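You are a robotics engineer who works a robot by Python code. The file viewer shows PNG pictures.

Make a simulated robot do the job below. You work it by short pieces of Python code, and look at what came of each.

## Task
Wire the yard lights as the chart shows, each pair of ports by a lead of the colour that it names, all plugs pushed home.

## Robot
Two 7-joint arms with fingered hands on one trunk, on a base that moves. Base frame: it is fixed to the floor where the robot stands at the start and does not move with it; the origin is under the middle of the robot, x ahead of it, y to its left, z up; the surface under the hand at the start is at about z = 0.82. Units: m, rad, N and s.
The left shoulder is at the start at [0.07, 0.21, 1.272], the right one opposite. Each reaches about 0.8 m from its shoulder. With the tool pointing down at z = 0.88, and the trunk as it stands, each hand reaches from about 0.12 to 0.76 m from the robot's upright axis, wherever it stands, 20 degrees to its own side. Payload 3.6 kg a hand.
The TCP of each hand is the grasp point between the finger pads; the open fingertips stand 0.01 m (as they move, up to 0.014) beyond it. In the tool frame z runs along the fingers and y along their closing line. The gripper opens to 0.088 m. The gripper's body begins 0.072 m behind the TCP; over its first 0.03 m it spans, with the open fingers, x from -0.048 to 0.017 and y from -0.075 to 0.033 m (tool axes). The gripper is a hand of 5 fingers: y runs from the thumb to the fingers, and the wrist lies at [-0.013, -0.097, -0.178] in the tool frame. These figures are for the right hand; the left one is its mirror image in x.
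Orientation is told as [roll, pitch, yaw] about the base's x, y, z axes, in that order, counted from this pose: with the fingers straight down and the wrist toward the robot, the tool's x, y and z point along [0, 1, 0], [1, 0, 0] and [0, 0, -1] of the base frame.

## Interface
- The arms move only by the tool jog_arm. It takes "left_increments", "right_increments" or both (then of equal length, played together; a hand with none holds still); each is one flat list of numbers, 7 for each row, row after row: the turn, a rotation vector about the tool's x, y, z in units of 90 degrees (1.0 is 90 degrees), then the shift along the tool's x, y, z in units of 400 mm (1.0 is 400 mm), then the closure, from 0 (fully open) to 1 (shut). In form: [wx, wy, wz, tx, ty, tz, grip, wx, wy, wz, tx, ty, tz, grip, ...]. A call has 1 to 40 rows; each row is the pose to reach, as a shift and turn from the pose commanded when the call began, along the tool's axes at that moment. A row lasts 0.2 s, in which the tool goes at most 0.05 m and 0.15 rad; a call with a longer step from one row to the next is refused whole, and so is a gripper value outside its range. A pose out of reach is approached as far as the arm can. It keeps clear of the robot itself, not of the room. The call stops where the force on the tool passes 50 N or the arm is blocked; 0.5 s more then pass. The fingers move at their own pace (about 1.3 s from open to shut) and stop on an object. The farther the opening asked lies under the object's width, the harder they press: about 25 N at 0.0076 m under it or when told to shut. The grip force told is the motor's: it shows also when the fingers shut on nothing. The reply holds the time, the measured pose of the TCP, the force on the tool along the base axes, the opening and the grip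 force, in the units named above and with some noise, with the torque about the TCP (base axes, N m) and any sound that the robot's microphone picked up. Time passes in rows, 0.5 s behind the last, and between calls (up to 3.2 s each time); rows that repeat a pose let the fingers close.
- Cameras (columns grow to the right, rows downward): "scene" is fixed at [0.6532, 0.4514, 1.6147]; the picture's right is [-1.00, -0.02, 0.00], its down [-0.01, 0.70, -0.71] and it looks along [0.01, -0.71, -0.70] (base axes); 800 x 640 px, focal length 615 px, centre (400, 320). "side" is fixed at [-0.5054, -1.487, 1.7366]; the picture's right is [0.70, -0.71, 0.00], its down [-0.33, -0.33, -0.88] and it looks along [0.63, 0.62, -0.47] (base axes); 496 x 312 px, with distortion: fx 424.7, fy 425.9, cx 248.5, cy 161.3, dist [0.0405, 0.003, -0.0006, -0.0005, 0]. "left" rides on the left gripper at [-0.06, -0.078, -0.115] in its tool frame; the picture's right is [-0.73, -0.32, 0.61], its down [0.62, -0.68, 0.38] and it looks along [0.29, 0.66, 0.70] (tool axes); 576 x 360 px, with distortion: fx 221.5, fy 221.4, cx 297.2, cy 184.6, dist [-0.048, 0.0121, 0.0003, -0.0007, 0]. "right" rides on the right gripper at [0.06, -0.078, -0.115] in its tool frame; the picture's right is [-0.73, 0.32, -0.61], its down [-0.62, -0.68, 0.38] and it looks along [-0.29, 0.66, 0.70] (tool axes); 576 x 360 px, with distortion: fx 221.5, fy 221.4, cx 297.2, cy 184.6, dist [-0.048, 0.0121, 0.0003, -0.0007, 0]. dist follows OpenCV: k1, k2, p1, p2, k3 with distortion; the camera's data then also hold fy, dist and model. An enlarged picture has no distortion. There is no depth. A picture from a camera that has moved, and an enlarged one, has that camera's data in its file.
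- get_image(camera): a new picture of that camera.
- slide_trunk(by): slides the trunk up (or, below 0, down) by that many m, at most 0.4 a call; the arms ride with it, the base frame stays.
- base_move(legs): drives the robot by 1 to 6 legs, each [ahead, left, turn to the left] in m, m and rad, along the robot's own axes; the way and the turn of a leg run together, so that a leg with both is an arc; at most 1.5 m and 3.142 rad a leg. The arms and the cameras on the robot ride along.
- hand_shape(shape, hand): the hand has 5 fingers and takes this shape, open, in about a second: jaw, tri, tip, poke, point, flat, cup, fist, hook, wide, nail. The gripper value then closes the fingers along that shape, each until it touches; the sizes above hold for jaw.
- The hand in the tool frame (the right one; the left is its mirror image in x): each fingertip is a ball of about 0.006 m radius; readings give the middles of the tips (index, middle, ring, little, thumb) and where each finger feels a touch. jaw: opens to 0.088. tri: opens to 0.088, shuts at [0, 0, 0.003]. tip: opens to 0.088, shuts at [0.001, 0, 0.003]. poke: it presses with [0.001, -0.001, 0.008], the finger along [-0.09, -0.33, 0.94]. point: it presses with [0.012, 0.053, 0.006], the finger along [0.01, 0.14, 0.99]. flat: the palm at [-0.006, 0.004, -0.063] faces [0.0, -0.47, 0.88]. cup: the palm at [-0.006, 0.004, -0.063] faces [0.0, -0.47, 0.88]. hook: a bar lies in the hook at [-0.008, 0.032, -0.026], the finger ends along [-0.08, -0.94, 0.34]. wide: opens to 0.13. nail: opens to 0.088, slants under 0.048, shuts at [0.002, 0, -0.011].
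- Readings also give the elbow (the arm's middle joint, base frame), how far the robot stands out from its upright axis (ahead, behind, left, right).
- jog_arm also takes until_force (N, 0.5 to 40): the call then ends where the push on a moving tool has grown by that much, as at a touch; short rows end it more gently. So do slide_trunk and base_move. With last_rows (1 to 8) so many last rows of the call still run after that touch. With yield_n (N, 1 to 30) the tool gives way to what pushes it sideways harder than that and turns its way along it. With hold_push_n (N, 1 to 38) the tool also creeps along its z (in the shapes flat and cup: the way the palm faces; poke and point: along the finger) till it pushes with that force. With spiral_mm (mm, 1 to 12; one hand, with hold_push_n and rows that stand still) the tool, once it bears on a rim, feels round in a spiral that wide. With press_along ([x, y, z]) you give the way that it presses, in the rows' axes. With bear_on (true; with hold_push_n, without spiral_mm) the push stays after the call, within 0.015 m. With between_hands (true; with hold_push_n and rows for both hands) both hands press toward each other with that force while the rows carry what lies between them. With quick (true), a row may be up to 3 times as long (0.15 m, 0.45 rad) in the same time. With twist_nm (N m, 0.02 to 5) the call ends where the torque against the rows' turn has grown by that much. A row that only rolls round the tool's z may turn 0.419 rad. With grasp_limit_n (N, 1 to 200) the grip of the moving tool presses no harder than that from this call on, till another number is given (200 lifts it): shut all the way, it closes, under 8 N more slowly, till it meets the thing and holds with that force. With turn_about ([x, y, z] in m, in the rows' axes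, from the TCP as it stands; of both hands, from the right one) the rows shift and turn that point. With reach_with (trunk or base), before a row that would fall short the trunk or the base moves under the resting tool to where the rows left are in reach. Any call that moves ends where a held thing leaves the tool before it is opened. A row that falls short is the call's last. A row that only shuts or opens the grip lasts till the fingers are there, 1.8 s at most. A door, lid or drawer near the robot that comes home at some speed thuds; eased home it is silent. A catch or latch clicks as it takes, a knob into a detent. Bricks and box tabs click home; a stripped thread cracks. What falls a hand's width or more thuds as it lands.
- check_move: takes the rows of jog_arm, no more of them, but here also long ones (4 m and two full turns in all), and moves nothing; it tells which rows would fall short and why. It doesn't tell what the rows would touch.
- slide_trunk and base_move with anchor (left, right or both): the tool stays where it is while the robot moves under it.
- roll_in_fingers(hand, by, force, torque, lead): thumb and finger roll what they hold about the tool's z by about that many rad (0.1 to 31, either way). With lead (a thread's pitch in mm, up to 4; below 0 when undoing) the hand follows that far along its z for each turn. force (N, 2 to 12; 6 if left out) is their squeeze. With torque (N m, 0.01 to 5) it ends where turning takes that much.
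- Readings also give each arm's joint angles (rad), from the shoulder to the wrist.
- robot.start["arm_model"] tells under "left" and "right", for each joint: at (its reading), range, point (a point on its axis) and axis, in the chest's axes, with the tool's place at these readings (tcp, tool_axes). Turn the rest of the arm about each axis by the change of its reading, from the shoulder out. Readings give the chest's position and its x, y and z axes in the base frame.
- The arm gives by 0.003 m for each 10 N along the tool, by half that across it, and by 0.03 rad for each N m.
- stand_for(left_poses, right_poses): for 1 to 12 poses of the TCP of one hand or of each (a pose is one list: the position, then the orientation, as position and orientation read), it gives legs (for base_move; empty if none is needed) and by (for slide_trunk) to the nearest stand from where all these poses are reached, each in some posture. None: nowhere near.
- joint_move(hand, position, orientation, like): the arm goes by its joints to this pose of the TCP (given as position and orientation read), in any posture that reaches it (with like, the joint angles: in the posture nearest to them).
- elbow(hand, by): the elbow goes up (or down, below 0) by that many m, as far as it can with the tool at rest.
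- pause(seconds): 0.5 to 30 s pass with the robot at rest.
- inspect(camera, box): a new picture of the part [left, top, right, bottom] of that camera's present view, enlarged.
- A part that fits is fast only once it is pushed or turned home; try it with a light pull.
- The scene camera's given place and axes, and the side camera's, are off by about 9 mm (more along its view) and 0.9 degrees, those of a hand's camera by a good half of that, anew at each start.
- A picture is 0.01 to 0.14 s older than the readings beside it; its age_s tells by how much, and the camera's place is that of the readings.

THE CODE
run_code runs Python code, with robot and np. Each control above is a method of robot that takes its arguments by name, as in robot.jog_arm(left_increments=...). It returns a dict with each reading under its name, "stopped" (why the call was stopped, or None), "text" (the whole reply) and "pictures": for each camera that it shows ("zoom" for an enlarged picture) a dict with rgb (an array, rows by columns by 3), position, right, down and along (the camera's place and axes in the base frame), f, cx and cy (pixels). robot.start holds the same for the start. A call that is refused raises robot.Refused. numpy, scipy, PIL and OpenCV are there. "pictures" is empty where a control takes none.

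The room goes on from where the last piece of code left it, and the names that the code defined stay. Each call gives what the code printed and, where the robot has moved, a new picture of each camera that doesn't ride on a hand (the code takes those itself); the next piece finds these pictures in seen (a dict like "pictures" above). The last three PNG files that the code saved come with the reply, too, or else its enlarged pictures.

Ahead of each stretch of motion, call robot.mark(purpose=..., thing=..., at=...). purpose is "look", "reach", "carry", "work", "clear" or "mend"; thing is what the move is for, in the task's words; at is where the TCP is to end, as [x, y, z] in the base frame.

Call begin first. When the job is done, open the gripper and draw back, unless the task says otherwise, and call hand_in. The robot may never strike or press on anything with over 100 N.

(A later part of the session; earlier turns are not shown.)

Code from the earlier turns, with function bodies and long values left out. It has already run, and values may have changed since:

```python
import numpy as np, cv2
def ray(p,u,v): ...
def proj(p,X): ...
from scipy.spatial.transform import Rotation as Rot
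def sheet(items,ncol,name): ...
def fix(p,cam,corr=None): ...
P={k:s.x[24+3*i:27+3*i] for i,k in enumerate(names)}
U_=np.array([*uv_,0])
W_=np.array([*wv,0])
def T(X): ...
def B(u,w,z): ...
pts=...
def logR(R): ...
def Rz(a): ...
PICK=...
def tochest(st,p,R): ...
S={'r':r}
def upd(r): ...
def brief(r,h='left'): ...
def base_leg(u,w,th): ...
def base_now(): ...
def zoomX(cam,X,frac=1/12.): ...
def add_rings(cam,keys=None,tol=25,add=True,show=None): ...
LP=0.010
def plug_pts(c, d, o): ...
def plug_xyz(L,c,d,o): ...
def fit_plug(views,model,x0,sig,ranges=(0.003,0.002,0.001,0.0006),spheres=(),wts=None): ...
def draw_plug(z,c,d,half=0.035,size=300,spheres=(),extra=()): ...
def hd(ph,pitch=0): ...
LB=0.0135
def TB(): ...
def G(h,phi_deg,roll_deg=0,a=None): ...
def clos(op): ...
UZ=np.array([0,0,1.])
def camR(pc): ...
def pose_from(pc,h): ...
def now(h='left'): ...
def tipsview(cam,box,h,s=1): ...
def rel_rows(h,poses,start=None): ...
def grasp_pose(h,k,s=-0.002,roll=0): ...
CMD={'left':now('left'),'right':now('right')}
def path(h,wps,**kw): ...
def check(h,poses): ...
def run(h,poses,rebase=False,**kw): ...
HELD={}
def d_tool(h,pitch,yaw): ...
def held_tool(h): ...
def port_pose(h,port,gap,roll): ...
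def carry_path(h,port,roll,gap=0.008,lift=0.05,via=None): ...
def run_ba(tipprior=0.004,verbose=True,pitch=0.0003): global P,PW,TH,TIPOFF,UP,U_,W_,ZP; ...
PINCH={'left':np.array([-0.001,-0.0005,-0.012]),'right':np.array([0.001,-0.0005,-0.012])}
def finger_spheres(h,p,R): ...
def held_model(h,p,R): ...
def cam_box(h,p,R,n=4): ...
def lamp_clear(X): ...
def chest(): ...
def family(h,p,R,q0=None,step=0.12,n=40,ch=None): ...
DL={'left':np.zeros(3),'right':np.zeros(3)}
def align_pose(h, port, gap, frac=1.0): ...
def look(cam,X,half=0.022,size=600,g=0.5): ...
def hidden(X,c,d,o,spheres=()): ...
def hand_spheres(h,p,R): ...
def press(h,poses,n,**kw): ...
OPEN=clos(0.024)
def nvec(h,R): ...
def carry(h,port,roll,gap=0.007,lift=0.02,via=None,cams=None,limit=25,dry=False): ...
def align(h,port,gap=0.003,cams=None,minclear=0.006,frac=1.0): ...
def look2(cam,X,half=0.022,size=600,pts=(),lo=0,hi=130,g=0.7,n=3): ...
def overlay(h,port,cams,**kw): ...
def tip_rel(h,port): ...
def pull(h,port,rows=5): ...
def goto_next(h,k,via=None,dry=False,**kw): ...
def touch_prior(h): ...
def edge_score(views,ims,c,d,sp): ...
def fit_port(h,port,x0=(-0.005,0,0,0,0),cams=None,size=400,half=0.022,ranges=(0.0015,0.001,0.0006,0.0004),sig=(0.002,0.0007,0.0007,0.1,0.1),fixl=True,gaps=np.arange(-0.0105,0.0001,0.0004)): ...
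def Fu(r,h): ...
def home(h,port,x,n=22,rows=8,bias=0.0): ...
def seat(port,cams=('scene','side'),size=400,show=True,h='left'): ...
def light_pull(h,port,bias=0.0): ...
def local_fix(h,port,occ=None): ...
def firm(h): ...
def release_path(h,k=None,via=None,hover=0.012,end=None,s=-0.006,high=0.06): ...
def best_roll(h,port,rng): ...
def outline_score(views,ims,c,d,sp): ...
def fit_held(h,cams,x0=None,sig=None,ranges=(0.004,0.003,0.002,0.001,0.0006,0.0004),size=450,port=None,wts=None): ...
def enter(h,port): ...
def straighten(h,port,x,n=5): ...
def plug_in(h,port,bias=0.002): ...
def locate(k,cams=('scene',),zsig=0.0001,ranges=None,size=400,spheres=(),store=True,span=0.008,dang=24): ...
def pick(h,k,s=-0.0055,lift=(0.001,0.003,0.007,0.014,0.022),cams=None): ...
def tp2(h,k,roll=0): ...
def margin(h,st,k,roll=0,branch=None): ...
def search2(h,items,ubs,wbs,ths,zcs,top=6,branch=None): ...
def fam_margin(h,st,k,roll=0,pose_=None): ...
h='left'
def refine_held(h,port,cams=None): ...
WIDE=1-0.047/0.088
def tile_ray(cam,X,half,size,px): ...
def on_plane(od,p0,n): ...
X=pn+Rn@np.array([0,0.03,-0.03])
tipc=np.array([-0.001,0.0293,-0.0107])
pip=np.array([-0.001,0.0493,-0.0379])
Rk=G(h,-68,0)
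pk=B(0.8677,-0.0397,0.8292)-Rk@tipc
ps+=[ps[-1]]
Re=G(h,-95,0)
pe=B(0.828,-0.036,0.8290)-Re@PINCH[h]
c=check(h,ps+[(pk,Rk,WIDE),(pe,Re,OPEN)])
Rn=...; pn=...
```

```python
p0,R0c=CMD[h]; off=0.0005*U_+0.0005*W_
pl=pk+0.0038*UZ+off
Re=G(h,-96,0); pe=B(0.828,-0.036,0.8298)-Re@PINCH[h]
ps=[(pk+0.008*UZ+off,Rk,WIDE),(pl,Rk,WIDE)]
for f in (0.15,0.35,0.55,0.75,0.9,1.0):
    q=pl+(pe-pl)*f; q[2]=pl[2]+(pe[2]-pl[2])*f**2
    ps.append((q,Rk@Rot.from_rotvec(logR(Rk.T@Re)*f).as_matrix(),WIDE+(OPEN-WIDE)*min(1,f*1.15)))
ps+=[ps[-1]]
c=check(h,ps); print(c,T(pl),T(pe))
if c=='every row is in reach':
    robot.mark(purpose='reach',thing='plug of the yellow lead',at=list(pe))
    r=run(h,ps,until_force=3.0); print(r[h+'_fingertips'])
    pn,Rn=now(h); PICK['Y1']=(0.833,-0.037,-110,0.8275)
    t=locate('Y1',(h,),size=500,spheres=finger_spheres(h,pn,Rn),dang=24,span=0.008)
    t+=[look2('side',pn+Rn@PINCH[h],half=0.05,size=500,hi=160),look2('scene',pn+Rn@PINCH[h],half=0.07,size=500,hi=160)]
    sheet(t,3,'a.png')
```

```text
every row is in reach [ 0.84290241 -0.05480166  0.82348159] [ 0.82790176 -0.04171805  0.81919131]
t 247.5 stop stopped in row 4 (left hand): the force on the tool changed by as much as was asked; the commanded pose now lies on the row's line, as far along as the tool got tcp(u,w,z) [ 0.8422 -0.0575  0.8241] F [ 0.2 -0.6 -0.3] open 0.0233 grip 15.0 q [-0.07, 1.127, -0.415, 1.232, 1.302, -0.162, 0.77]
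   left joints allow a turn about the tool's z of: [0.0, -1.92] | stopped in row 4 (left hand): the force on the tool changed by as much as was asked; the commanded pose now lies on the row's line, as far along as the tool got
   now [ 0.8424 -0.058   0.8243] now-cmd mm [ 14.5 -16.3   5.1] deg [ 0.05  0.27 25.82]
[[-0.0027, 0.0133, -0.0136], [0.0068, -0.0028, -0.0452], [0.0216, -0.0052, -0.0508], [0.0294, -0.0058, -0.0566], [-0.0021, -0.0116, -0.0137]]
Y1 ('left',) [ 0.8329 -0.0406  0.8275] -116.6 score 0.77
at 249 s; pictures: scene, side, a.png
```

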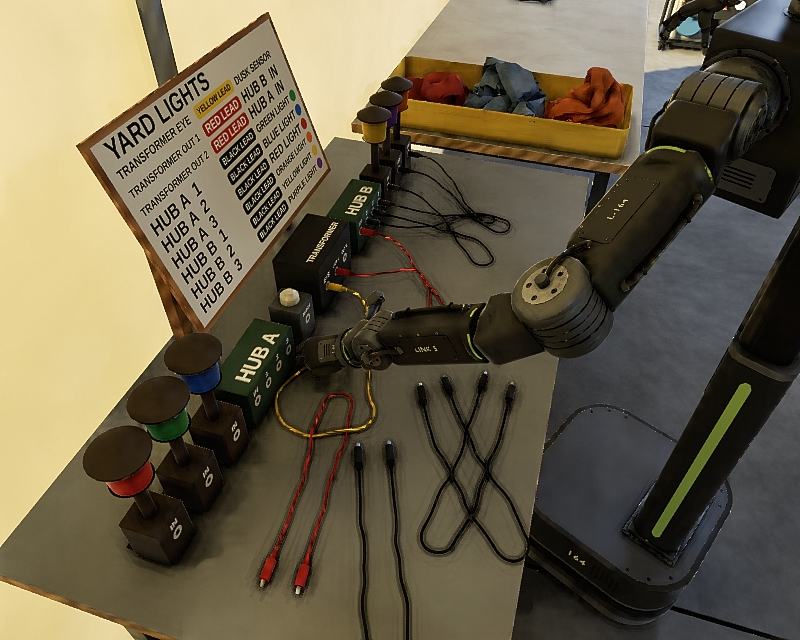

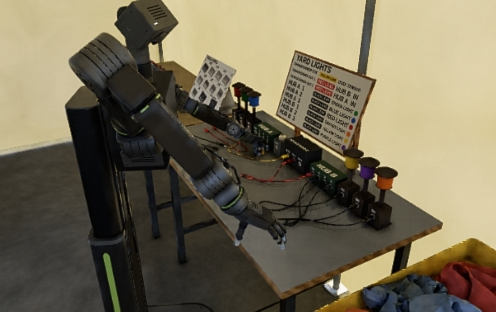

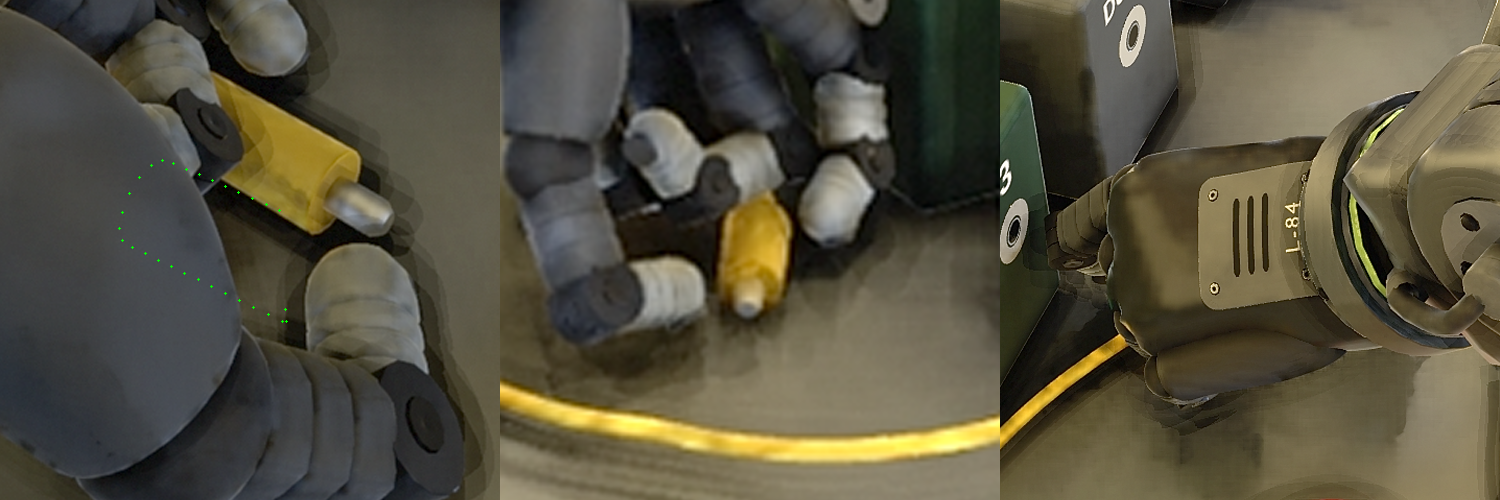

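```python
print(S['r']['text'])
g=robot.get_image(camera=h); print(g['text']); print([k for k in g.keys()])
PICK['Y1']=(0.846,-0.040,-121,0.8275); pn,Rn=now(h)
t=locate('Y1',(h,'side'),size=600,spheres=(),dang=12,span=0.004)
pts=[(pn+Rn@np.array([[-0.002,y,-0.011] for y in np.arange(-0.03,0.031,0.005)]),(255,0,0))]
t+=[look2(h,pn+Rn@PINCH[h],half=0.04,size=600,hi=160,pts=pts),look2('side',pn+Rn@PINCH[h],half=0.05,size=600,hi=160,pts=pts)]
sheet(t,2,'a.png')
```

```text
t: 247.5
left_position: [0.7932, -0.2889, 0.8241]
left_orientation: [-0.574, 0.007, 0.066]
left_wrist_force: [0.0, -0.6, -0.3]
left_moment: [-0.04, 0.01, 0.0]
left_opening: 0.0233
left_grip_force: 15.0
left_shape: nail
left_fingertips: [[-0.0027, 0.0133, -0.0136], [0.0068, -0.0028, -0.0452], [0.0216, -0.0052, -0.0508], [0.0294, -0.0058, -0.0566], [-0.0021, -0.0116, -0.0137]]
left_joint angles: [-0.07, 1.127, -0.415, 1.232, 1.302, -0.162, 0.77]
left_elbow: [0.4676, -0.0869, 1.1325]
right_position: [0.0575, -0.9612, 1.1201]
right_orientation: [-0.002, 0.003, -0.715]
right_wrist_force: [1.1, -0.1, -0.3]
right_moment: [-0.02, -0.02, -0.04]
right_opening: 0.0874
right_grip_force: 0.1
right_shape: jaw
right_fingertips: [[0.0048, 0.0491, 0.002], [-0.0091, 0.0507, 0.0032], [-0.0225, 0.0509, -0.0005], [-0.036, 0.0485, -0.0162], [-0.0001, -0.0503, 0.0012]]
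right_joint angles: [0.127, 2.524, -0.853, 2.251, 0.372, 0.117, 1.768]
right_elbow: [-0.1321, -0.7376, 1.5129]
left joints allow a turn about the tool's z of: [0.0, -1.92]
trunk travel left (down, up): [-0.813, 0.127]
robot x, y, heading: [0.0903, -0.3952, -0.714]
stands out: [0.493, 0.267, 0.613, 0.506]
chest position: [0.091, -0.3926, 1.2761]
chest axes: [[0.7556, -0.6551, -0.0012], [0.6551, 0.7556, -0.0004], [0.0012, -0.0005, 1.0]]
stopped in row 4 (left hand): the force on the tool changed by as much as was asked; the commanded pose now lies on the row's line, as far along as the tool got
taken
['stopped', 'text', 'taken', 'pictures']
Y1 ('left', 'side') [ 0.8462 -0.0449  0.8299] -123.9 score 4.15
Traceback (most recent call last):
  File "code120", line 5, in <module>
    pts=[(pn+Rn@np.array([[-0.002,y,-0.011] for y in np.arange(-0.03,0.031,0.005)]),(255,0,0))]
             ~~^~~~~~~~~~~~~~~~~~~~~~~~~~~~~~~~~~~~~~~~~~~~~~~~~~~~~~~~~~~~~~~~~~~~
ValueError: matmul: Input operand 1 has a mismatch in its core dimension 0, with gufunc signature (n?,k),(k,m?)->(n?,m?) (size 13 is different from 3)
at 249 s; pictures: 2016_zoom.png, 2018_zoom.png
```

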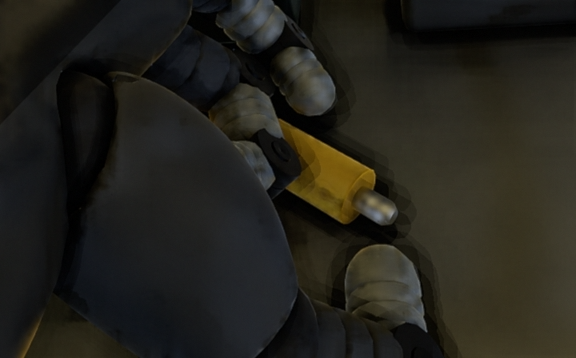

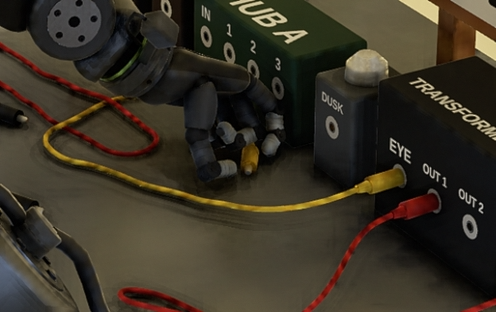

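```python
pts=[(pn+np.array([[-0.0015,y,-0.011] for y in np.arange(-0.03,0.031,0.005)])@Rn.T,(255,0,0))]
t+=[look2(h,pn+Rn@PINCH[h],half=0.04,size=600,hi=160,pts=pts),look2('side',pn+Rn@PINCH[h],half=0.05,size=600,hi=160,pts=pts)]
sheet(t,2,'a.png')
u,w,ph,z=PICK['Y1']; c=B(u,w,z); d=hd(np.radians(ph))
print('plug centre in tool',(Rn.T@(c-pn)).round(4),'dir',(Rn.T@d).round(2))
```

```text
plug centre in tool [ 0.0079  0.0079 -0.0086] dir [-0.49 -0.81  0.33]
at 249 s; pictures: a.png
```

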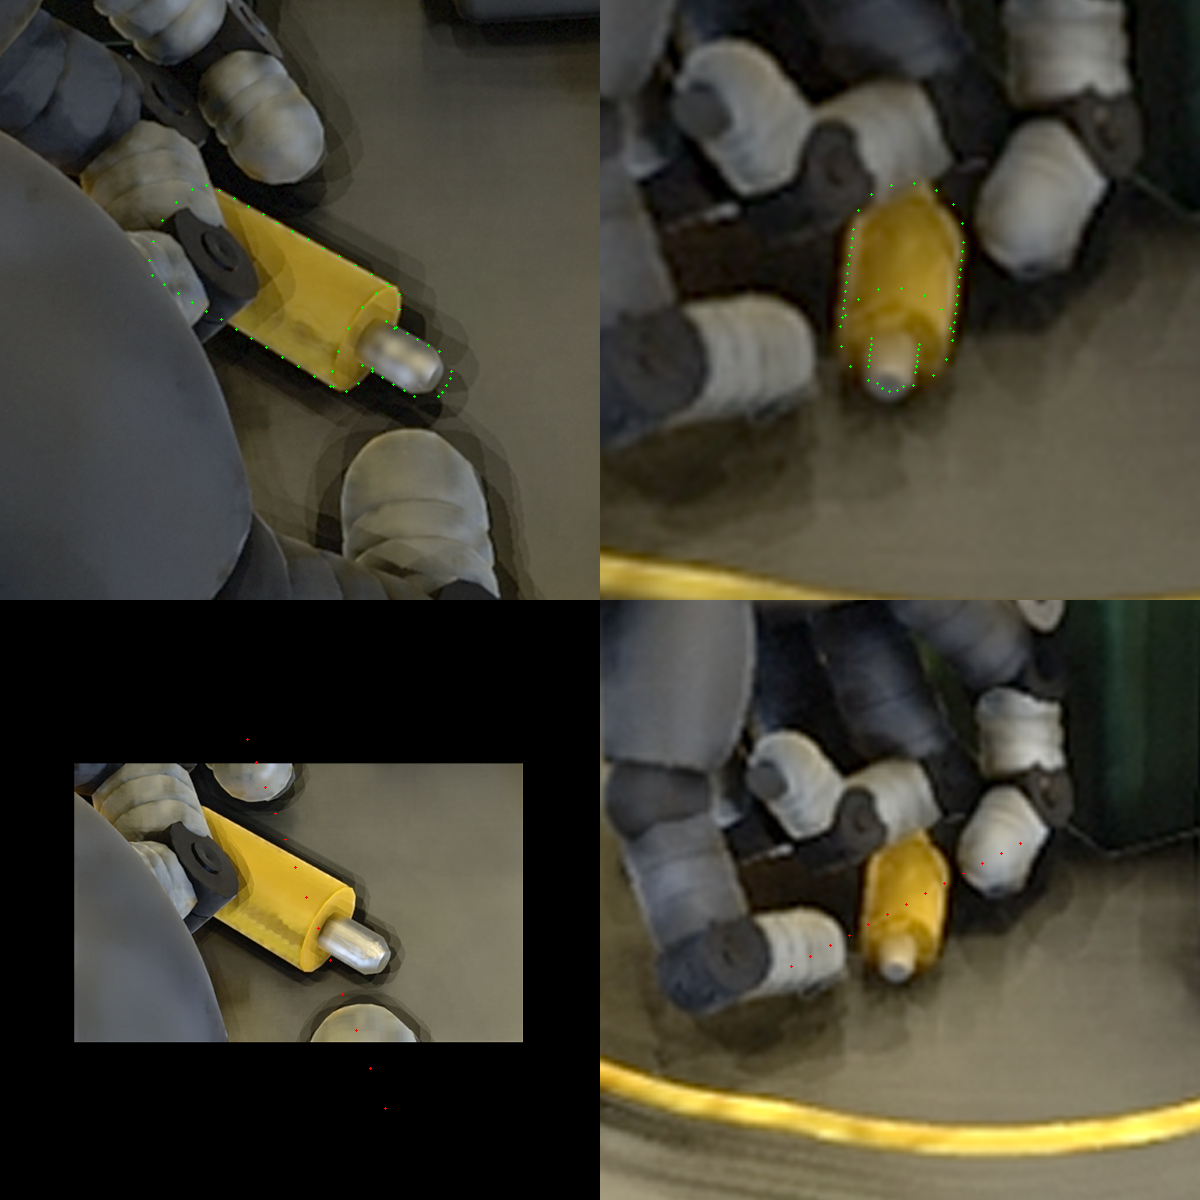

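```python
tc=np.array([-0.0015,0.023,-0.011]); pn,Rn=now(h); t0=T(pn+Rn@tc); print(t0)
MID=1-0.034/0.088
keys=[(0.0,-72,28,0.8330,MID),(0.15,-77,26,0.8318,MID),(0.35,-84,26,0.8312,MID),(0.58,-91,27,0.8310,MID),(0.8,-98,29,0.8308,MID),(0.95,-103,31,0.8308,OPEN),(1,-105,33,0.8308,OPEN),(1,-105,33,0.8308,OPEN)]
ps=[]
for f,ph,a,z,g in keys:
    R=G(h,ph,0,a); tp=B(t0[0]-0.0150*f,t0[1]+0.0075*f,z); ps.append((tp-R@tc,R,g))
for p,R,g in ps:
    print(T(p).round(4),'PIP',round(T(p+R@[-0.001,0.0465,-0.038])[0]+0.0065,4),'little MCP',round(T(p+R@[0.038,0.026,-0.062])[0]+0.01,4))
c=check(h,ps); print(c)
```

```text
[ 0.8626579  -0.04592342  0.83457506]
[ 0.842  -0.0567  0.8226] PIP 0.8875 little MCP 0.8573
[ 0.8388 -0.0534  0.8213] PIP 0.887 little MCP 0.8603
[ 0.8349 -0.0492  0.8207] PIP 0.886 little MCP 0.8643
[ 0.8309 -0.0448  0.8205] PIP 0.8842 little MCP 0.868
[ 0.8273 -0.0407  0.8205] PIP 0.8823 little MCP 0.8719
[ 0.825  -0.0379  0.8206] PIP 0.881 little MCP 0.8749
[ 0.8242 -0.037   0.8208] PIP 0.8808 little MCP 0.8763
[ 0.8242 -0.037   0.8208] PIP 0.8808 little MCP 0.8763
every row is in reach
at 249 s; pictures: scene, side
```

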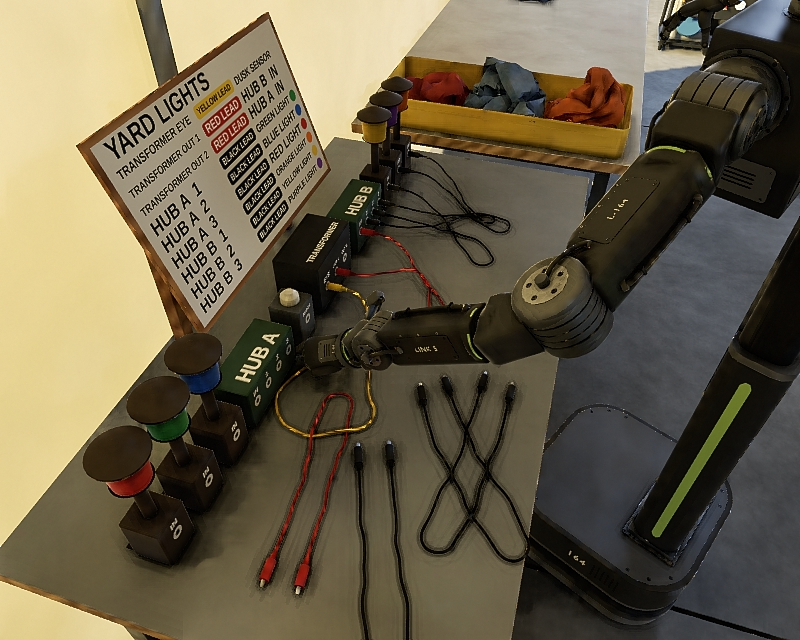

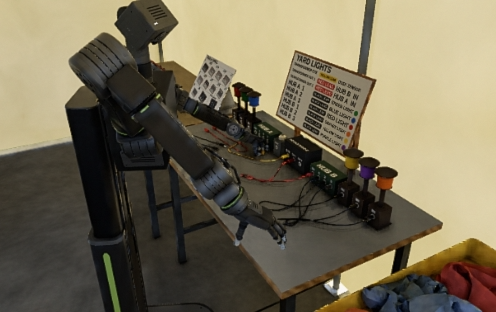

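```python
robot.mark(purpose='reach',thing='plug of the yellow lead',at=list(ps[-1][0]))
r=run(h,ps,grasp_limit_n=4); print(r[h+'_fingertips'])
pn,Rn=now(h); PICK['Y1']=(0.830,-0.036,-115,0.8275)
t=locate('Y1',(h,),size=500,spheres=finger_spheres(h,pn,Rn),dang=24,span=0.008)
t+=[look2('side',pn+Rn@PINCH[h],half=0.05,size=500,hi=160),look2('scene',pn+Rn@PINCH[h],half=0.07,size=500,hi=160)]
sheet(t,3,'a.png')
```

```text
t 251.1 stop None tcp(u,w,z) [ 0.8249 -0.0365  0.8188] F [-0.6 -0.5  0. ] open 0.0236 grip 0.0 q [0.255, 0.915, -0.178, 0.592, 2.051, -0.991, -0.853]
   left joints allow a turn about the tool's z of: [0.0, -2.094]
   now [ 0.8229 -0.0376  0.8201] now-cmd mm [-1.4 -0.6 -0.6] deg [-0.21 -0.42  0.13]
[[-0.0026, 0.0166, -0.0107], [0.0066, -0.0037, -0.0426], [0.0204, -0.006, -0.0489], [0.0298, -0.0067, -0.0544], [-0.0009, -0.0175, -0.0122]]
Y1 ('left',) [ 0.8283 -0.0346  0.8275] -141.7 score 2.05
at 252 s; pictures: scene, side, a.png
```

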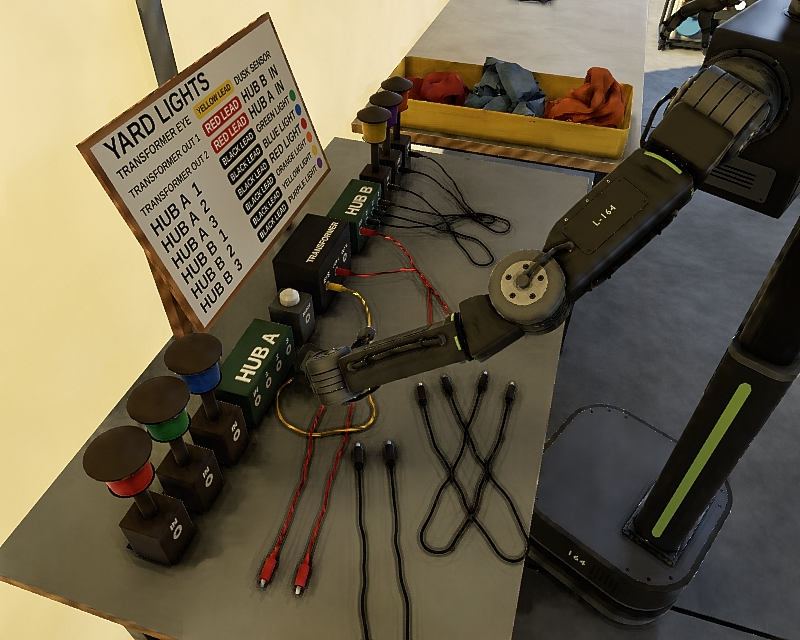

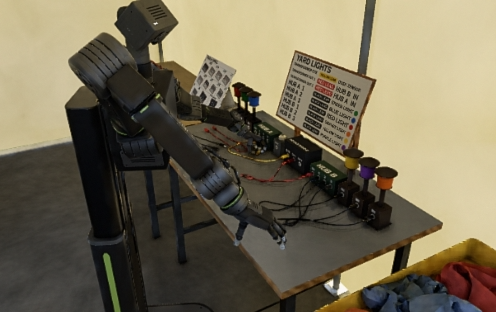

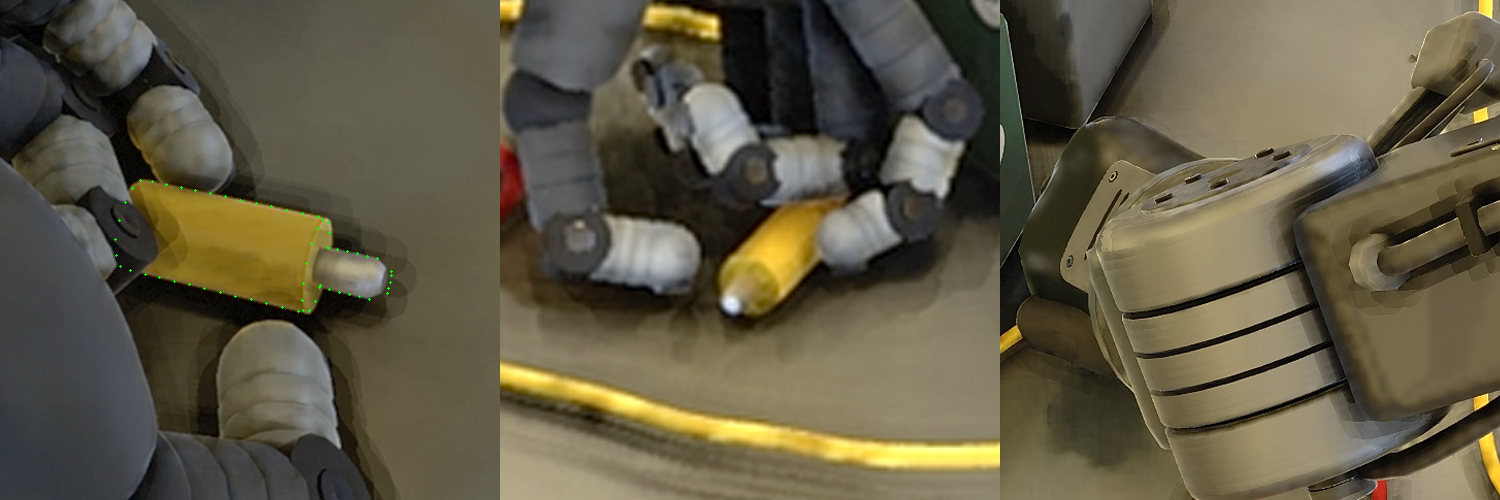

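```python
locate('Y1',(h,'side'),size=500,spheres=(),dang=0,span=0.0,store=False)
u,w,ph,z=PICK['Y1']; c=B(u,w,z); d=hd(np.radians(ph)); n=np.cross(UZ,d); ft=np.array(r[h+'_fingertips'])
for nm,i in (('index',0),('thumb',4)):
    X=pn+Rn@ft[i]; print(nm,T(X).round(4),'s',round((X-c)@d,4),'n',round((X-c)@n,4))
for ph_h in (-108,-112,-116):
    R=G(h,ph_h,0); X=pn+Rn@ft[0]-0.003*d; X[2]=0.8285; p=X-R@ft[0]
    print(ph_h,check(h,[(p,R,OPEN)])[:150],'PIP',round(T(p+R@[-0.001,0.043,-0.038])[0]+0.0065,4),'little MCP',round(T(p+R@[0.038,0.026,-0.062])[0]+0.01,4),'mid s',round((p+R@PINCH[h]-c)@d,4),'n',round((p+R@PINCH[h]-c)@n,4))
```

```text
Y1 ('left', 'side') [ 0.8278 -0.0343  0.8286] -141.8 score 4.34
index [ 0.8397 -0.0382  0.8308] s -0.0067 n 0.0098
thumb [ 0.8073 -0.0273  0.8308] s 0.012 n -0.0188
-108 every row is in reach PIP 0.8786 little MCP 0.8801 mid s -0.0019 n -0.0055
-112 every row is in reach PIP 0.8791 little MCP 0.884 mid s -0.003 n -0.006
-116 left hand would fall short: row 1 (row 1: the arm is stretched; short by 0.005 m and 0.105 rad; the last pose is in reach with the trunk moved by -0.1 PIP 0.8794 little MCP 0.8876 mid s -0.0041 n -0.0065
at 252 s; pictures: scene, side, 2053_zoom.png, 2055_zoom.png
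```

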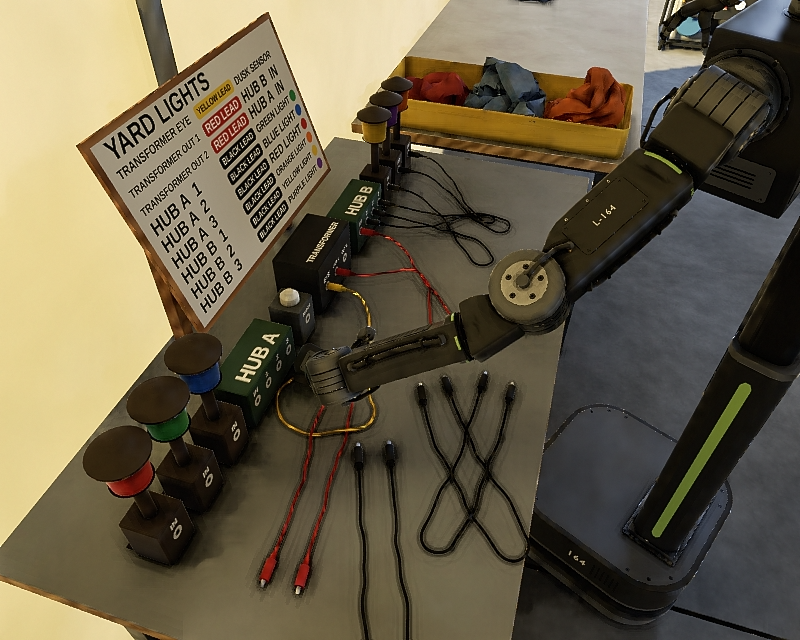

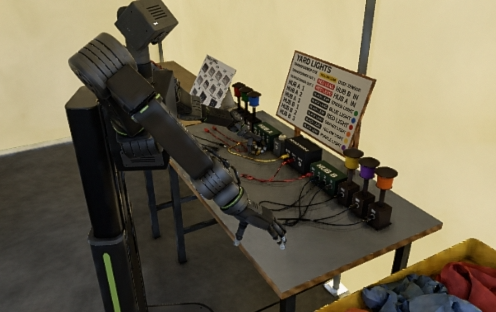

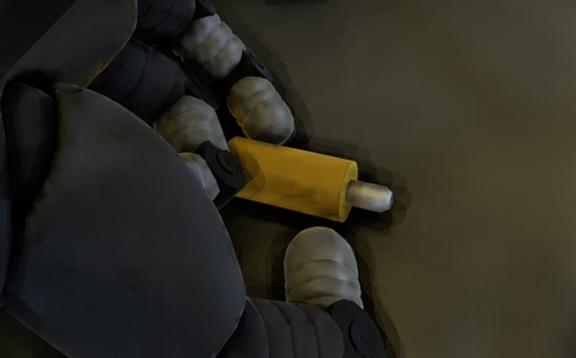

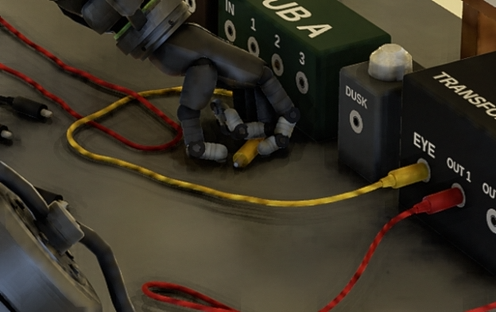

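```python
pc,Rc=CMD[h]; off=0.7*(pc-pn); off[2]=0
R=G(h,-110,0); X=pn+Rn@ft[0]-0.003*d+0.0015*n; pg=X-R@ft[0]; pg[2]=0.8288-(R@PINCH[h])[2]; pg+=off
print(T(pg),T(pc))
Rm=Rc@Rot.from_rotvec(logR(Rc.T@R)*0.5).as_matrix(); q=(pc+pg)/2; q[2]=pc[2]
ps=[(q,Rm,OPEN)]+[(pg+dz*UZ,R,OPEN) for dz in (0.002,0.0008,-0.0005,-0.002,-0.003)]
c_=check(h,ps); print(c_)
if c_=='every row is in reach':
    robot.mark(purpose='reach',thing='plug of the yellow lead',at=list(pg))
    r=run(h,ps,until_force=2.5)
    p,R=CMD[h]; dz=now(h)[0][2]-pg[2]; print('touch height',round(dz*1000,1))
    if dz<0.002 and np.linalg.norm(logR(R.T@G(h,-110,0)))<0.04:
        q=p-(0.0012 if r['stopped'] else 0)*UZ
        r=run(h,[(q,R,1.0)]*3,grasp_limit_n=6); print(r[h+'_fingertips'])
    pn,Rn=now(h); PICK['Y1']=(0.828,-0.035,-120,0.8275)
    t=locate('Y1',(h,),size=500,spheres=finger_spheres(h,pn,Rn),dang=24,span=0.004)
    t+=[look2('side',pn+Rn@PINCH[h],half=0.05,size=500,hi=160)]
    sheet(t,2,'a.png')
```

```text
[ 0.82711903 -0.03494049  0.81819131] [ 0.82421661 -0.03704234  0.82075767]
left hand would fall short: row 3, 4, 5, 6 (row 3: the arm is stretched; short by 0.003 m and 0.0 rad; the last pose is in reach with the trunk moved by -0.15 m; with reach_with the robot looks for a place from which the rows are in reach)
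left fingertips at the last pose, as now bent (base frame): [[0.802, -0.271, 0.824], [0.799, -0.239, 0.844], [0.806, -0.225, 0.842], [0.811, -0.216, 0.841], [0.772, -0.248, 0.824]]
at 252 s; pictures: scene, side
```

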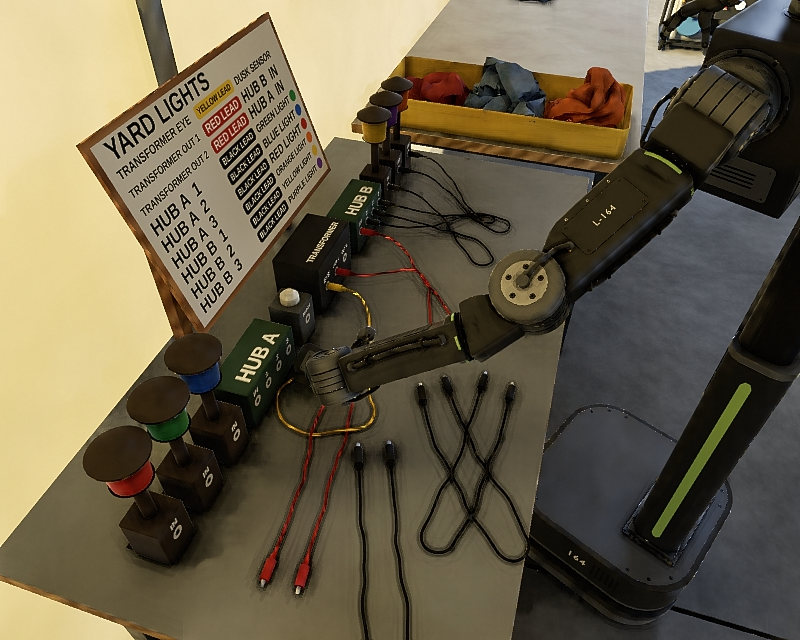

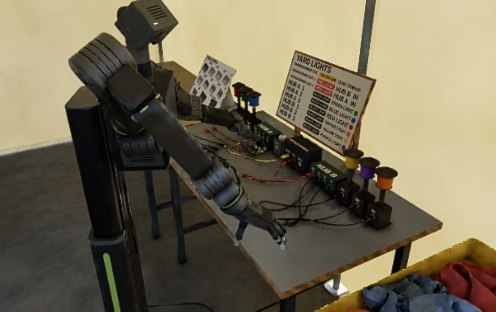

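```python
Rt=G(h,-108,0,30); R=Rt; X=pn+Rn@ft[0]-0.0032*d+0.0012*n; pg=X-R@ft[0]; pg[2]=0.8288-(R@PINCH[h])[2]; pg+=off
Rm=Rc@Rot.from_rotvec(logR(Rc.T@R)*0.6).as_matrix(); q=(pc+pg)/2; q[2]=pc[2]
ps=[(q,Rm,OPEN)]+[(pg+dz*UZ,R,OPEN) for dz in (0.002,0.0008,-0.0005,-0.002,-0.003)]
c_=check(h,ps); print(c_)
if c_=='every row is in reach':
    robot.mark(purpose='reach',thing='plug of the yellow lead',at=list(pg))
    r=run(h,ps,until_force=2.5)
    p,R=CMD[h]; dz=now(h)[0][2]-pg[2]; print('touch height',round(dz*1000,1))
    if dz<0.002 and np.linalg.norm(logR(R.T@Rt))<0.04:
        q=p-(0.0012 if r['stopped'] else 0)*UZ
        r=run(h,[(q,R,1.0)]*3,grasp_limit_n=6); print(r[h+'_fingertips'])
    pn,Rn=now(h); PICK['Y1']=(0.828,-0.035,-120,0.8275)
    t=locate('Y1',(h,),size=500,spheres=finger_spheres(h,pn,Rn),dang=24,span=0.004)
    t+=[look2('side',pn+Rn@PINCH[h],half=0.05,size=500,hi=160)]
    sheet(t,2,'a.png')
```

```text
every row is in reach
t 253.2 stop stopped in row 6 (left hand): the force on the tool changed by as much as was asked; the commanded pose now lies on the row's line, as far along as the tool got tcp(u,w,z) [ 0.8274 -0.0351  0.8178] F [0.6 0.3 1.6] open 0.0237 grip 0.1 q [0.333, 0.906, -0.213, 0.518, 2.0, -1.023, -0.918]
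   left_touch: [-, [0.0099, 0.0111, -0.02], -, -, -] | left joints allow a turn about the tool's z of: [0.0, -2.094] | stopped in row 6 (left hand): the force on the tool changed by as much as was asked; the commanded pose now lies on the row's line, as far along as the tool got
   now [ 0.8272 -0.0354  0.8186] now-cmd mm [-0.  -0.7  3.7] deg [-0.37 -0.27 -0.07]
touch height 0.7
t 254.5 stop None tcp(u,w,z) [ 0.8289 -0.0349  0.8173] F [ 0.8 -1.   0.2] open 0.0148 grip 2.8 q [0.333, 0.902, -0.213, 0.513, 1.998, -1.025, -0.922]
   left_mean force: [0.54, -0.02, 1.25] | left_touch: [[-0.001, 0.0089, -0.012], -, -, -, [-0.0054, -0.0093, -0.0099]] | right_mean force: [-0.04, 0.04, -0.21] | left joints allow a turn about the tool's z of: [0.0, -2.094]
   now [ 0.8275 -0.0335  0.8166] now-cmd mm [ 0.3  1.9 -0.9] deg [0.24 0.13 0.12]
[[-0.0027, 0.0113, -0.0111], [0.0064, -0.0028, -0.0449], [0.0209, -0.0055, -0.0502], [0.0296, -0.0065, -0.0546], [-0.0021, -0.0134, -0.0121]]
Y1 ('left',) [ 0.8271 -0.0319  0.8275] -135.6 score 2.09
at 255 s; pictures: scene, side, a.png
```

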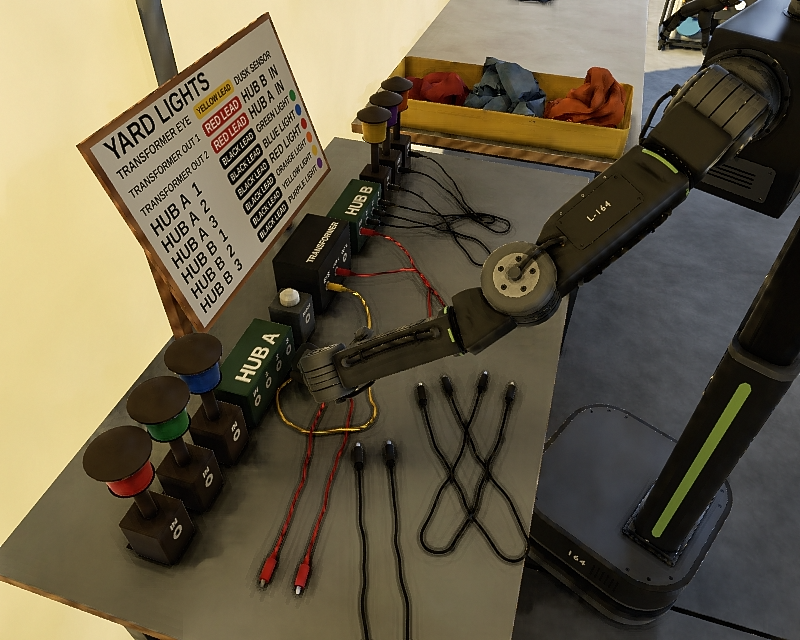

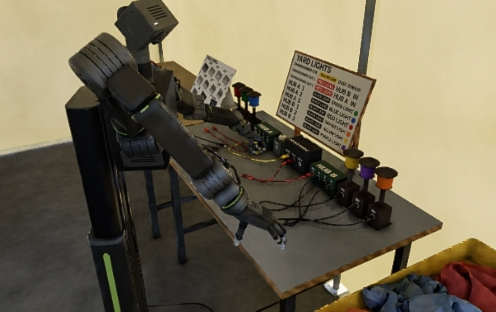

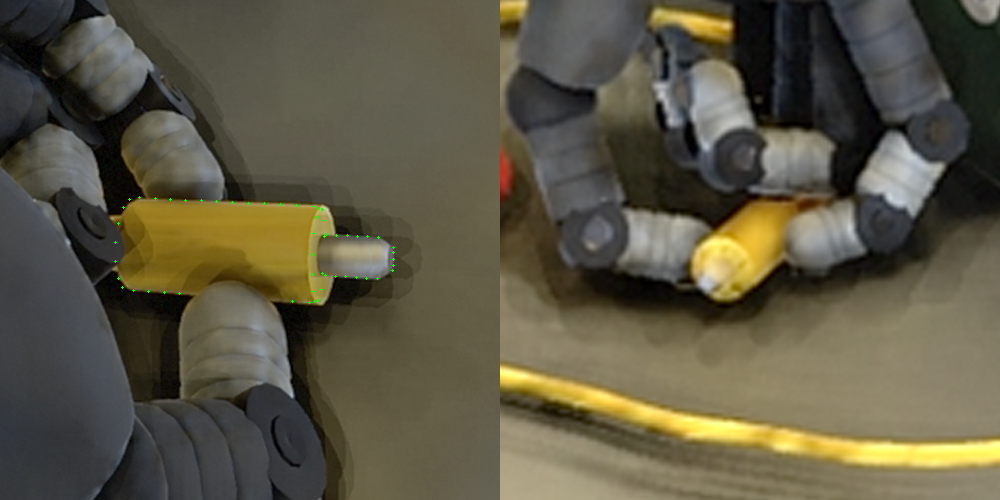

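```python
p,R=CMD[h]; cpt=p+R@PINCH[h]; ps=[]
for dz,f in ((0.0,0),(0.001,0),(0.003,0),(0.007,0.1),(0.014,0.4),(0.022,0.8),(0.025,1),(0.025,1)):
    Rr=Rz(np.radians(12*f))@R; ps.append((cpt+dz*UZ-0.004*f*U_-Rr@PINCH[h],Rr,1.0))
robot.mark(purpose='carry',thing='plug of the yellow lead',at=list(ps[-1][0]))
r=run(h,ps,grasp_limit_n=8); print(r[h+'_fingertips'],touch_prior(h))
DL[h]=np.zeros(3)
t=fit_held(h,(h,),x0=[0.002,-0.002,0.001,0,0])
pn,Rn=now(h); t+=[look2('side',pn+Rn@PINCH[h],half=0.05,size=450,hi=160)]
sheet(t,2,'a.png')
```

```text
t 256.8 stop None tcp(u,w,z) [ 0.825  -0.0342  0.8413] F [-0.4 -0.3 -0.5] open 0.0103 grip 3.2 q [-0.054, 1.037, -0.113, 1.002, 2.04, -0.686, -0.511]
   left_touch: [[-0.0008, 0.0058, -0.0106], -, -, -, [-0.0042, -0.0094, -0.0119]] | left joints allow a turn about the tool's z of: [0.524, -0.175]
   now [ 0.8236 -0.0344  0.8413] now-cmd mm [-0.7  1.1 -1.1] deg [0.18 0.23 0.3 ]
[[-0.0034, 0.0102, -0.0105], [0.0078, -0.0022, -0.0462], [0.0207, -0.0045, -0.0533], [0.0312, -0.0054, -0.0568], [-0.0021, -0.0134, -0.0121]] (np.float64(-0.0018000000000000004), np.float64(0.001320657727439293), np.float64(0.1400926574669213))
touch prior [-1.8  1.3  8. ]
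held s,y,n mm [ 3.3 -1.8  3.1] pitch,yaw [26.6  2.5] tip [ 0.821  -0.0545  0.8409] dir [-0.043 -0.87  -0.492]
at 257 s; pictures: scene, side, a.png
```

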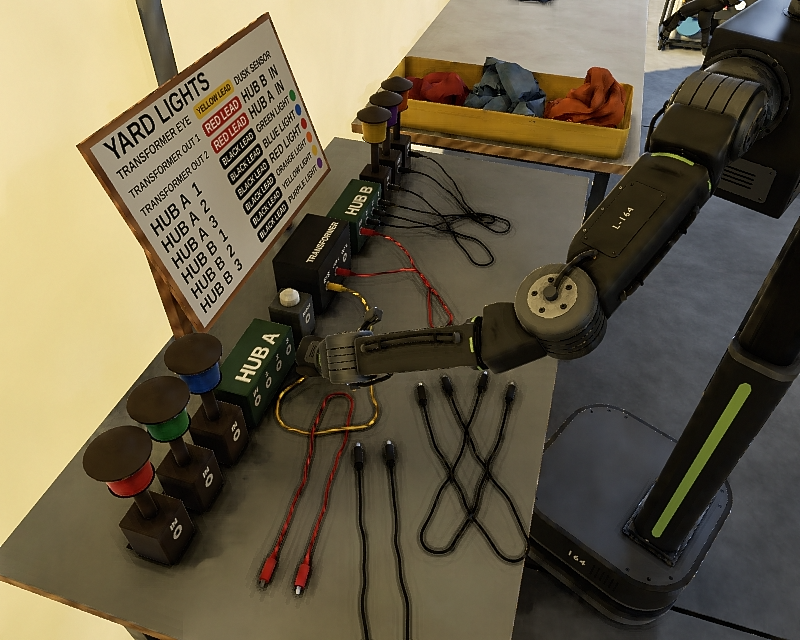

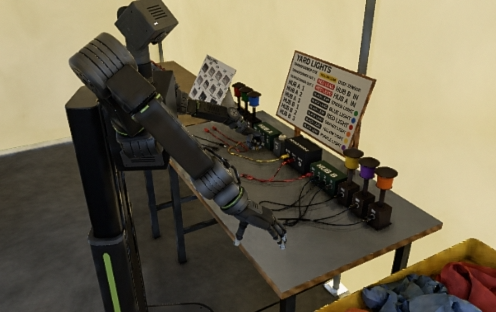

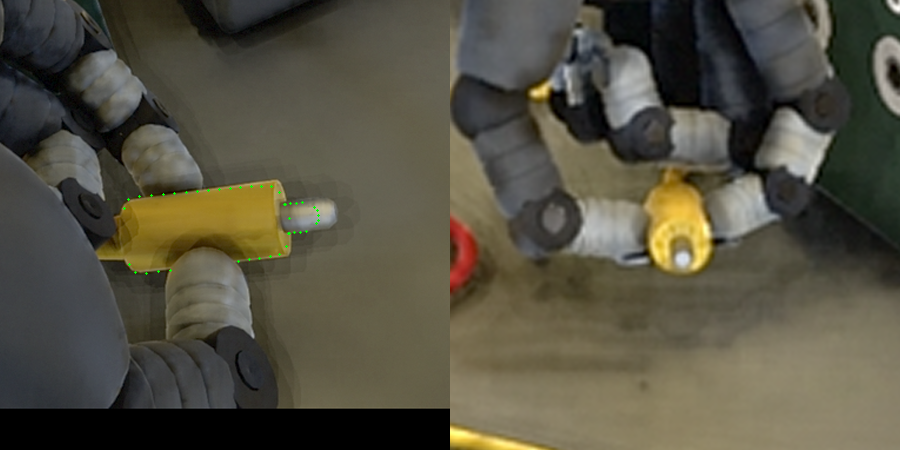

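```python
def fit_held2(h,cams,yaws=(-25,-15,-5,5),pitches=(-10,0,10),x0=None,size=450,port=None):
    if port: local_fix(h,port)
    p,R=now(h); p=p+DL[h]; m=held_model(h,p,R); x=np.array(x0 if x0 is not None else [0.002,-0.002,0.001,0,0]); tp=touch_prior(h)
    if tp is not None: x[1]=tp[0]; x[2]=tp[1]
    c,d=m(x); views=[]
    for cm in cams:
        zs=[zoomX(cm,c+0.008*d,frac=1/6. if cm==h else 1/12.) for i in range(3)]
        v=fix(zs[0],cm); v['rgb']=np.mean([np.asarray(q['rgb']).astype(np.float32) for q in zs],0)
        if cm==h: v['position']=v['position']+DL[h]
        views.append(v)
    sp=hand_spheres(h,p,R); ims=[cv2.GaussianBlur(np.sqrt(v['rgb']+4),(0,0),1.0) for v in views]; res=[]
    for ya in yaws:
        for pi in pitches:
            xs=x.copy(); xs[3]=np.radians(pi); xs[4]=np.radians(ya)
            xs=fit_plug(views,m,xs,(0.004,0.001,0.0012,0.1,0.1),(0.003,0.002,0.001,0.0006),sp); res.append((outline_score(views,ims,*m(xs),sp),xs))
    res.sort(key=lambda a:-a[0]); print([(round(s,2),*np.degrees(xs[3:]).round(0).tolist()) for s,xs in res[:5]])
    x=res[0][1]; HELD[h]=x; c,d=m(x); tip=c+(LB+LP)*d
    print('held',(x[:3]*1000).round(1),np.degrees(x[3:]).round(1),'tip',T(tip).round(4) if not port else (T(tip-P[port])*1000).round(1),'dir',T(d).round(3))
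    return [draw_plug(v,c,d,half=0.035,size=size,spheres=sp) for v in views]
sheet(fit_held2(h,(h,'side')),2,'a.png')
```

```text
[(4.14, -8.0, -18.0), (4.12, -11.0, -20.0), (4.11, -11.0, -20.0), (4.08, -11.0, -20.0), (4.08, -10.0, -20.0)]
held [ 2.7 -1.2  2.3] [ -7.7 -18.3] tip [ 0.8121 -0.0549  0.8553] dir [-0.407 -0.91   0.079]
at 257 s; pictures: a.png
```

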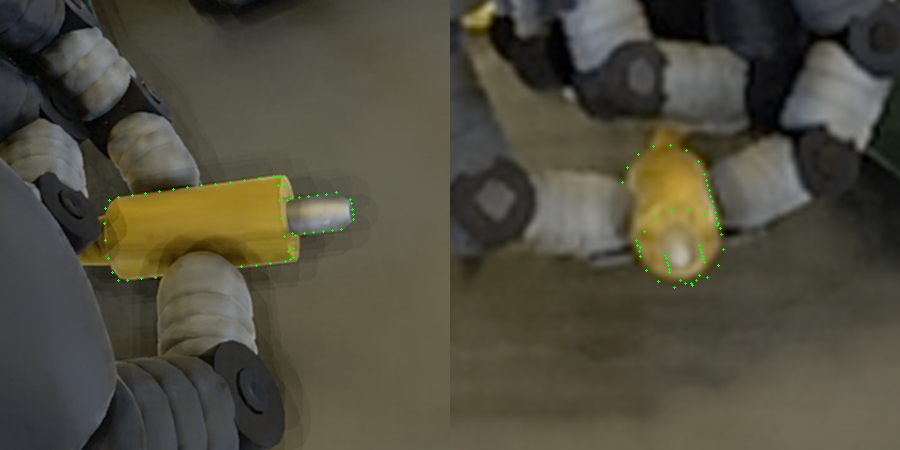

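```python
HELD[h]=np.array([0.003,-0.002,0.0012,np.radians(-6),np.radians(-11)])
for via in ([(B(0.80,-0.06,0.872),G(h,-50,-8))],[(B(0.80,-0.06,0.872),G(h,-40,-15))],None):
    carry(h,'dusk',-25,gap=0.010,lift=0.01,via=via,dry=True)
```

```text
20 every row is in reach lamp clearance 217
20 every row is in reach lamp clearance 216
20 every row is in reach lamp clearance 216
at 257 s; pictures: scene, side
```

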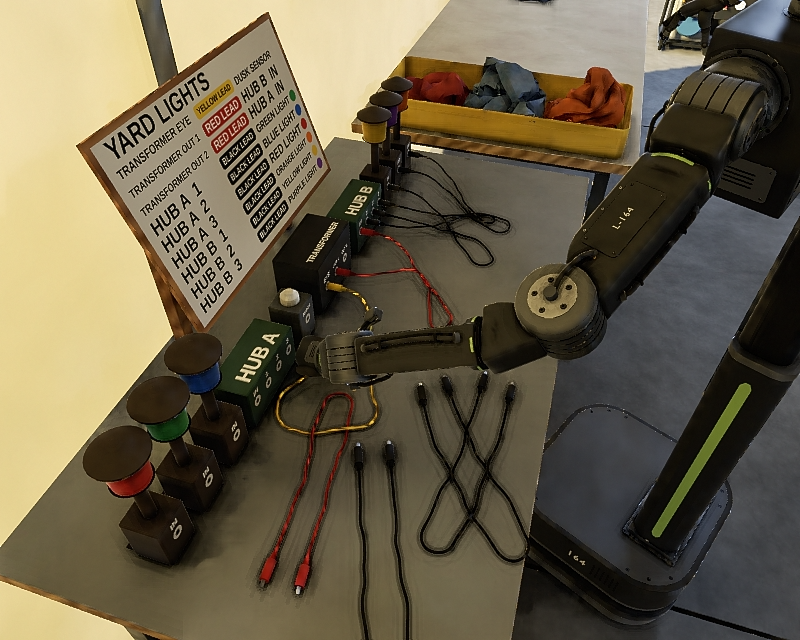

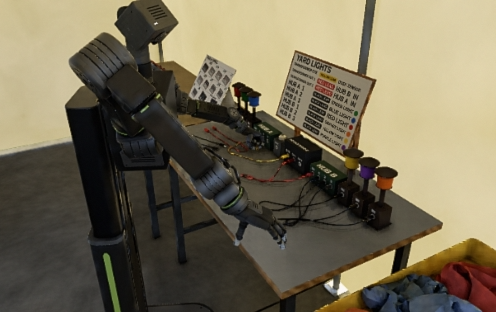

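```python
_fh=fit_held
def carry2(h,port,roll,gap=0.007,lift=0.02,via=None,limit=25,cams=None,yaws=(-15,-8,0,8),pitches=(-10,0)):
    ps=carry_path(h,port,roll,gap=gap,lift=lift,via=via); ps+=[ps[-1]]
    pe,Re=port_pose(h,port,-LP-0.004,roll); c=check(h,ps+[(pe,Re,1.0)]); cl=min(lamp_clear(cam_box(h,p,R)) for p,R,_ in ps+[(pe,Re,1)])
    print(len(ps),c,'lamp clearance',round(cl*1000))
    if c!='every row is in reach' or cl<0.003: return None
    robot.mark(purpose='carry',thing='plug to the port '+port,at=list(ps[-1][0]))
    r=run(h,ps,grasp_limit_n=limit); print(r[h+'_fingertips'][0],r[h+'_fingertips'][4])
    if r['stopped']: return None
    return fit_held2(h,cams or (h,'scene'),yaws=yaws,pitches=pitches,x0=[HELD[h][0],HELD[h][1],HELD[h][2],0,0],port=port)
t=carry2(h,'dusk',-25,gap=0.010,lift=0.01,via=[(B(0.81,-0.06,0.87),G(h,-50,-8))])
if t: sheet(t+[cv2.resize(x,(450,450)) for x in overlay(h,'dusk',(h,'scene'),size=500)],2,'a.png')
```

```text
20 every row is in reach lamp clearance 216
t 261.6 stop None tcp(u,w,z) [ 0.8567 -0.0956  0.8531] F [ 0.4 -0.2 -0.2] open 0.0067 grip 11.2 q [0.339, 0.944, -0.483, 1.37, 0.593, -1.37, 2.595]
   left_touch: [[-0.0036, 0.0062, -0.0108], -, -, -, [-0.003, -0.0082, -0.0106]] | left joints allow a turn about the tool's z of: [1.92, -0.873]
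   now [ 0.8556 -0.0947  0.8543] now-cmd mm [-0.3  1.2 -1.2] deg [ 0.39  0.31 -0.14]
[-0.0024, 0.0093, -0.0108] [-0.0027, -0.0123, -0.0123]
rings {'A3': 48, 'dusk': 48} DL mm [ 0.6 -0.9 -0.5] res 0.14
[(3.94, -16.0, -7.0), (3.92, -16.0, -7.0), (3.92, -16.0, -7.0), (3.41, 2.0, 4.0), (3.37, 1.0, 4.0)]
held [ 3.7 -0.9  2.3] [-16.1  -7.4] tip [-9.5  5.   2.4] dir [0.984 0.124 0.129]
at 262 s; pictures: scene, side, a.png
```

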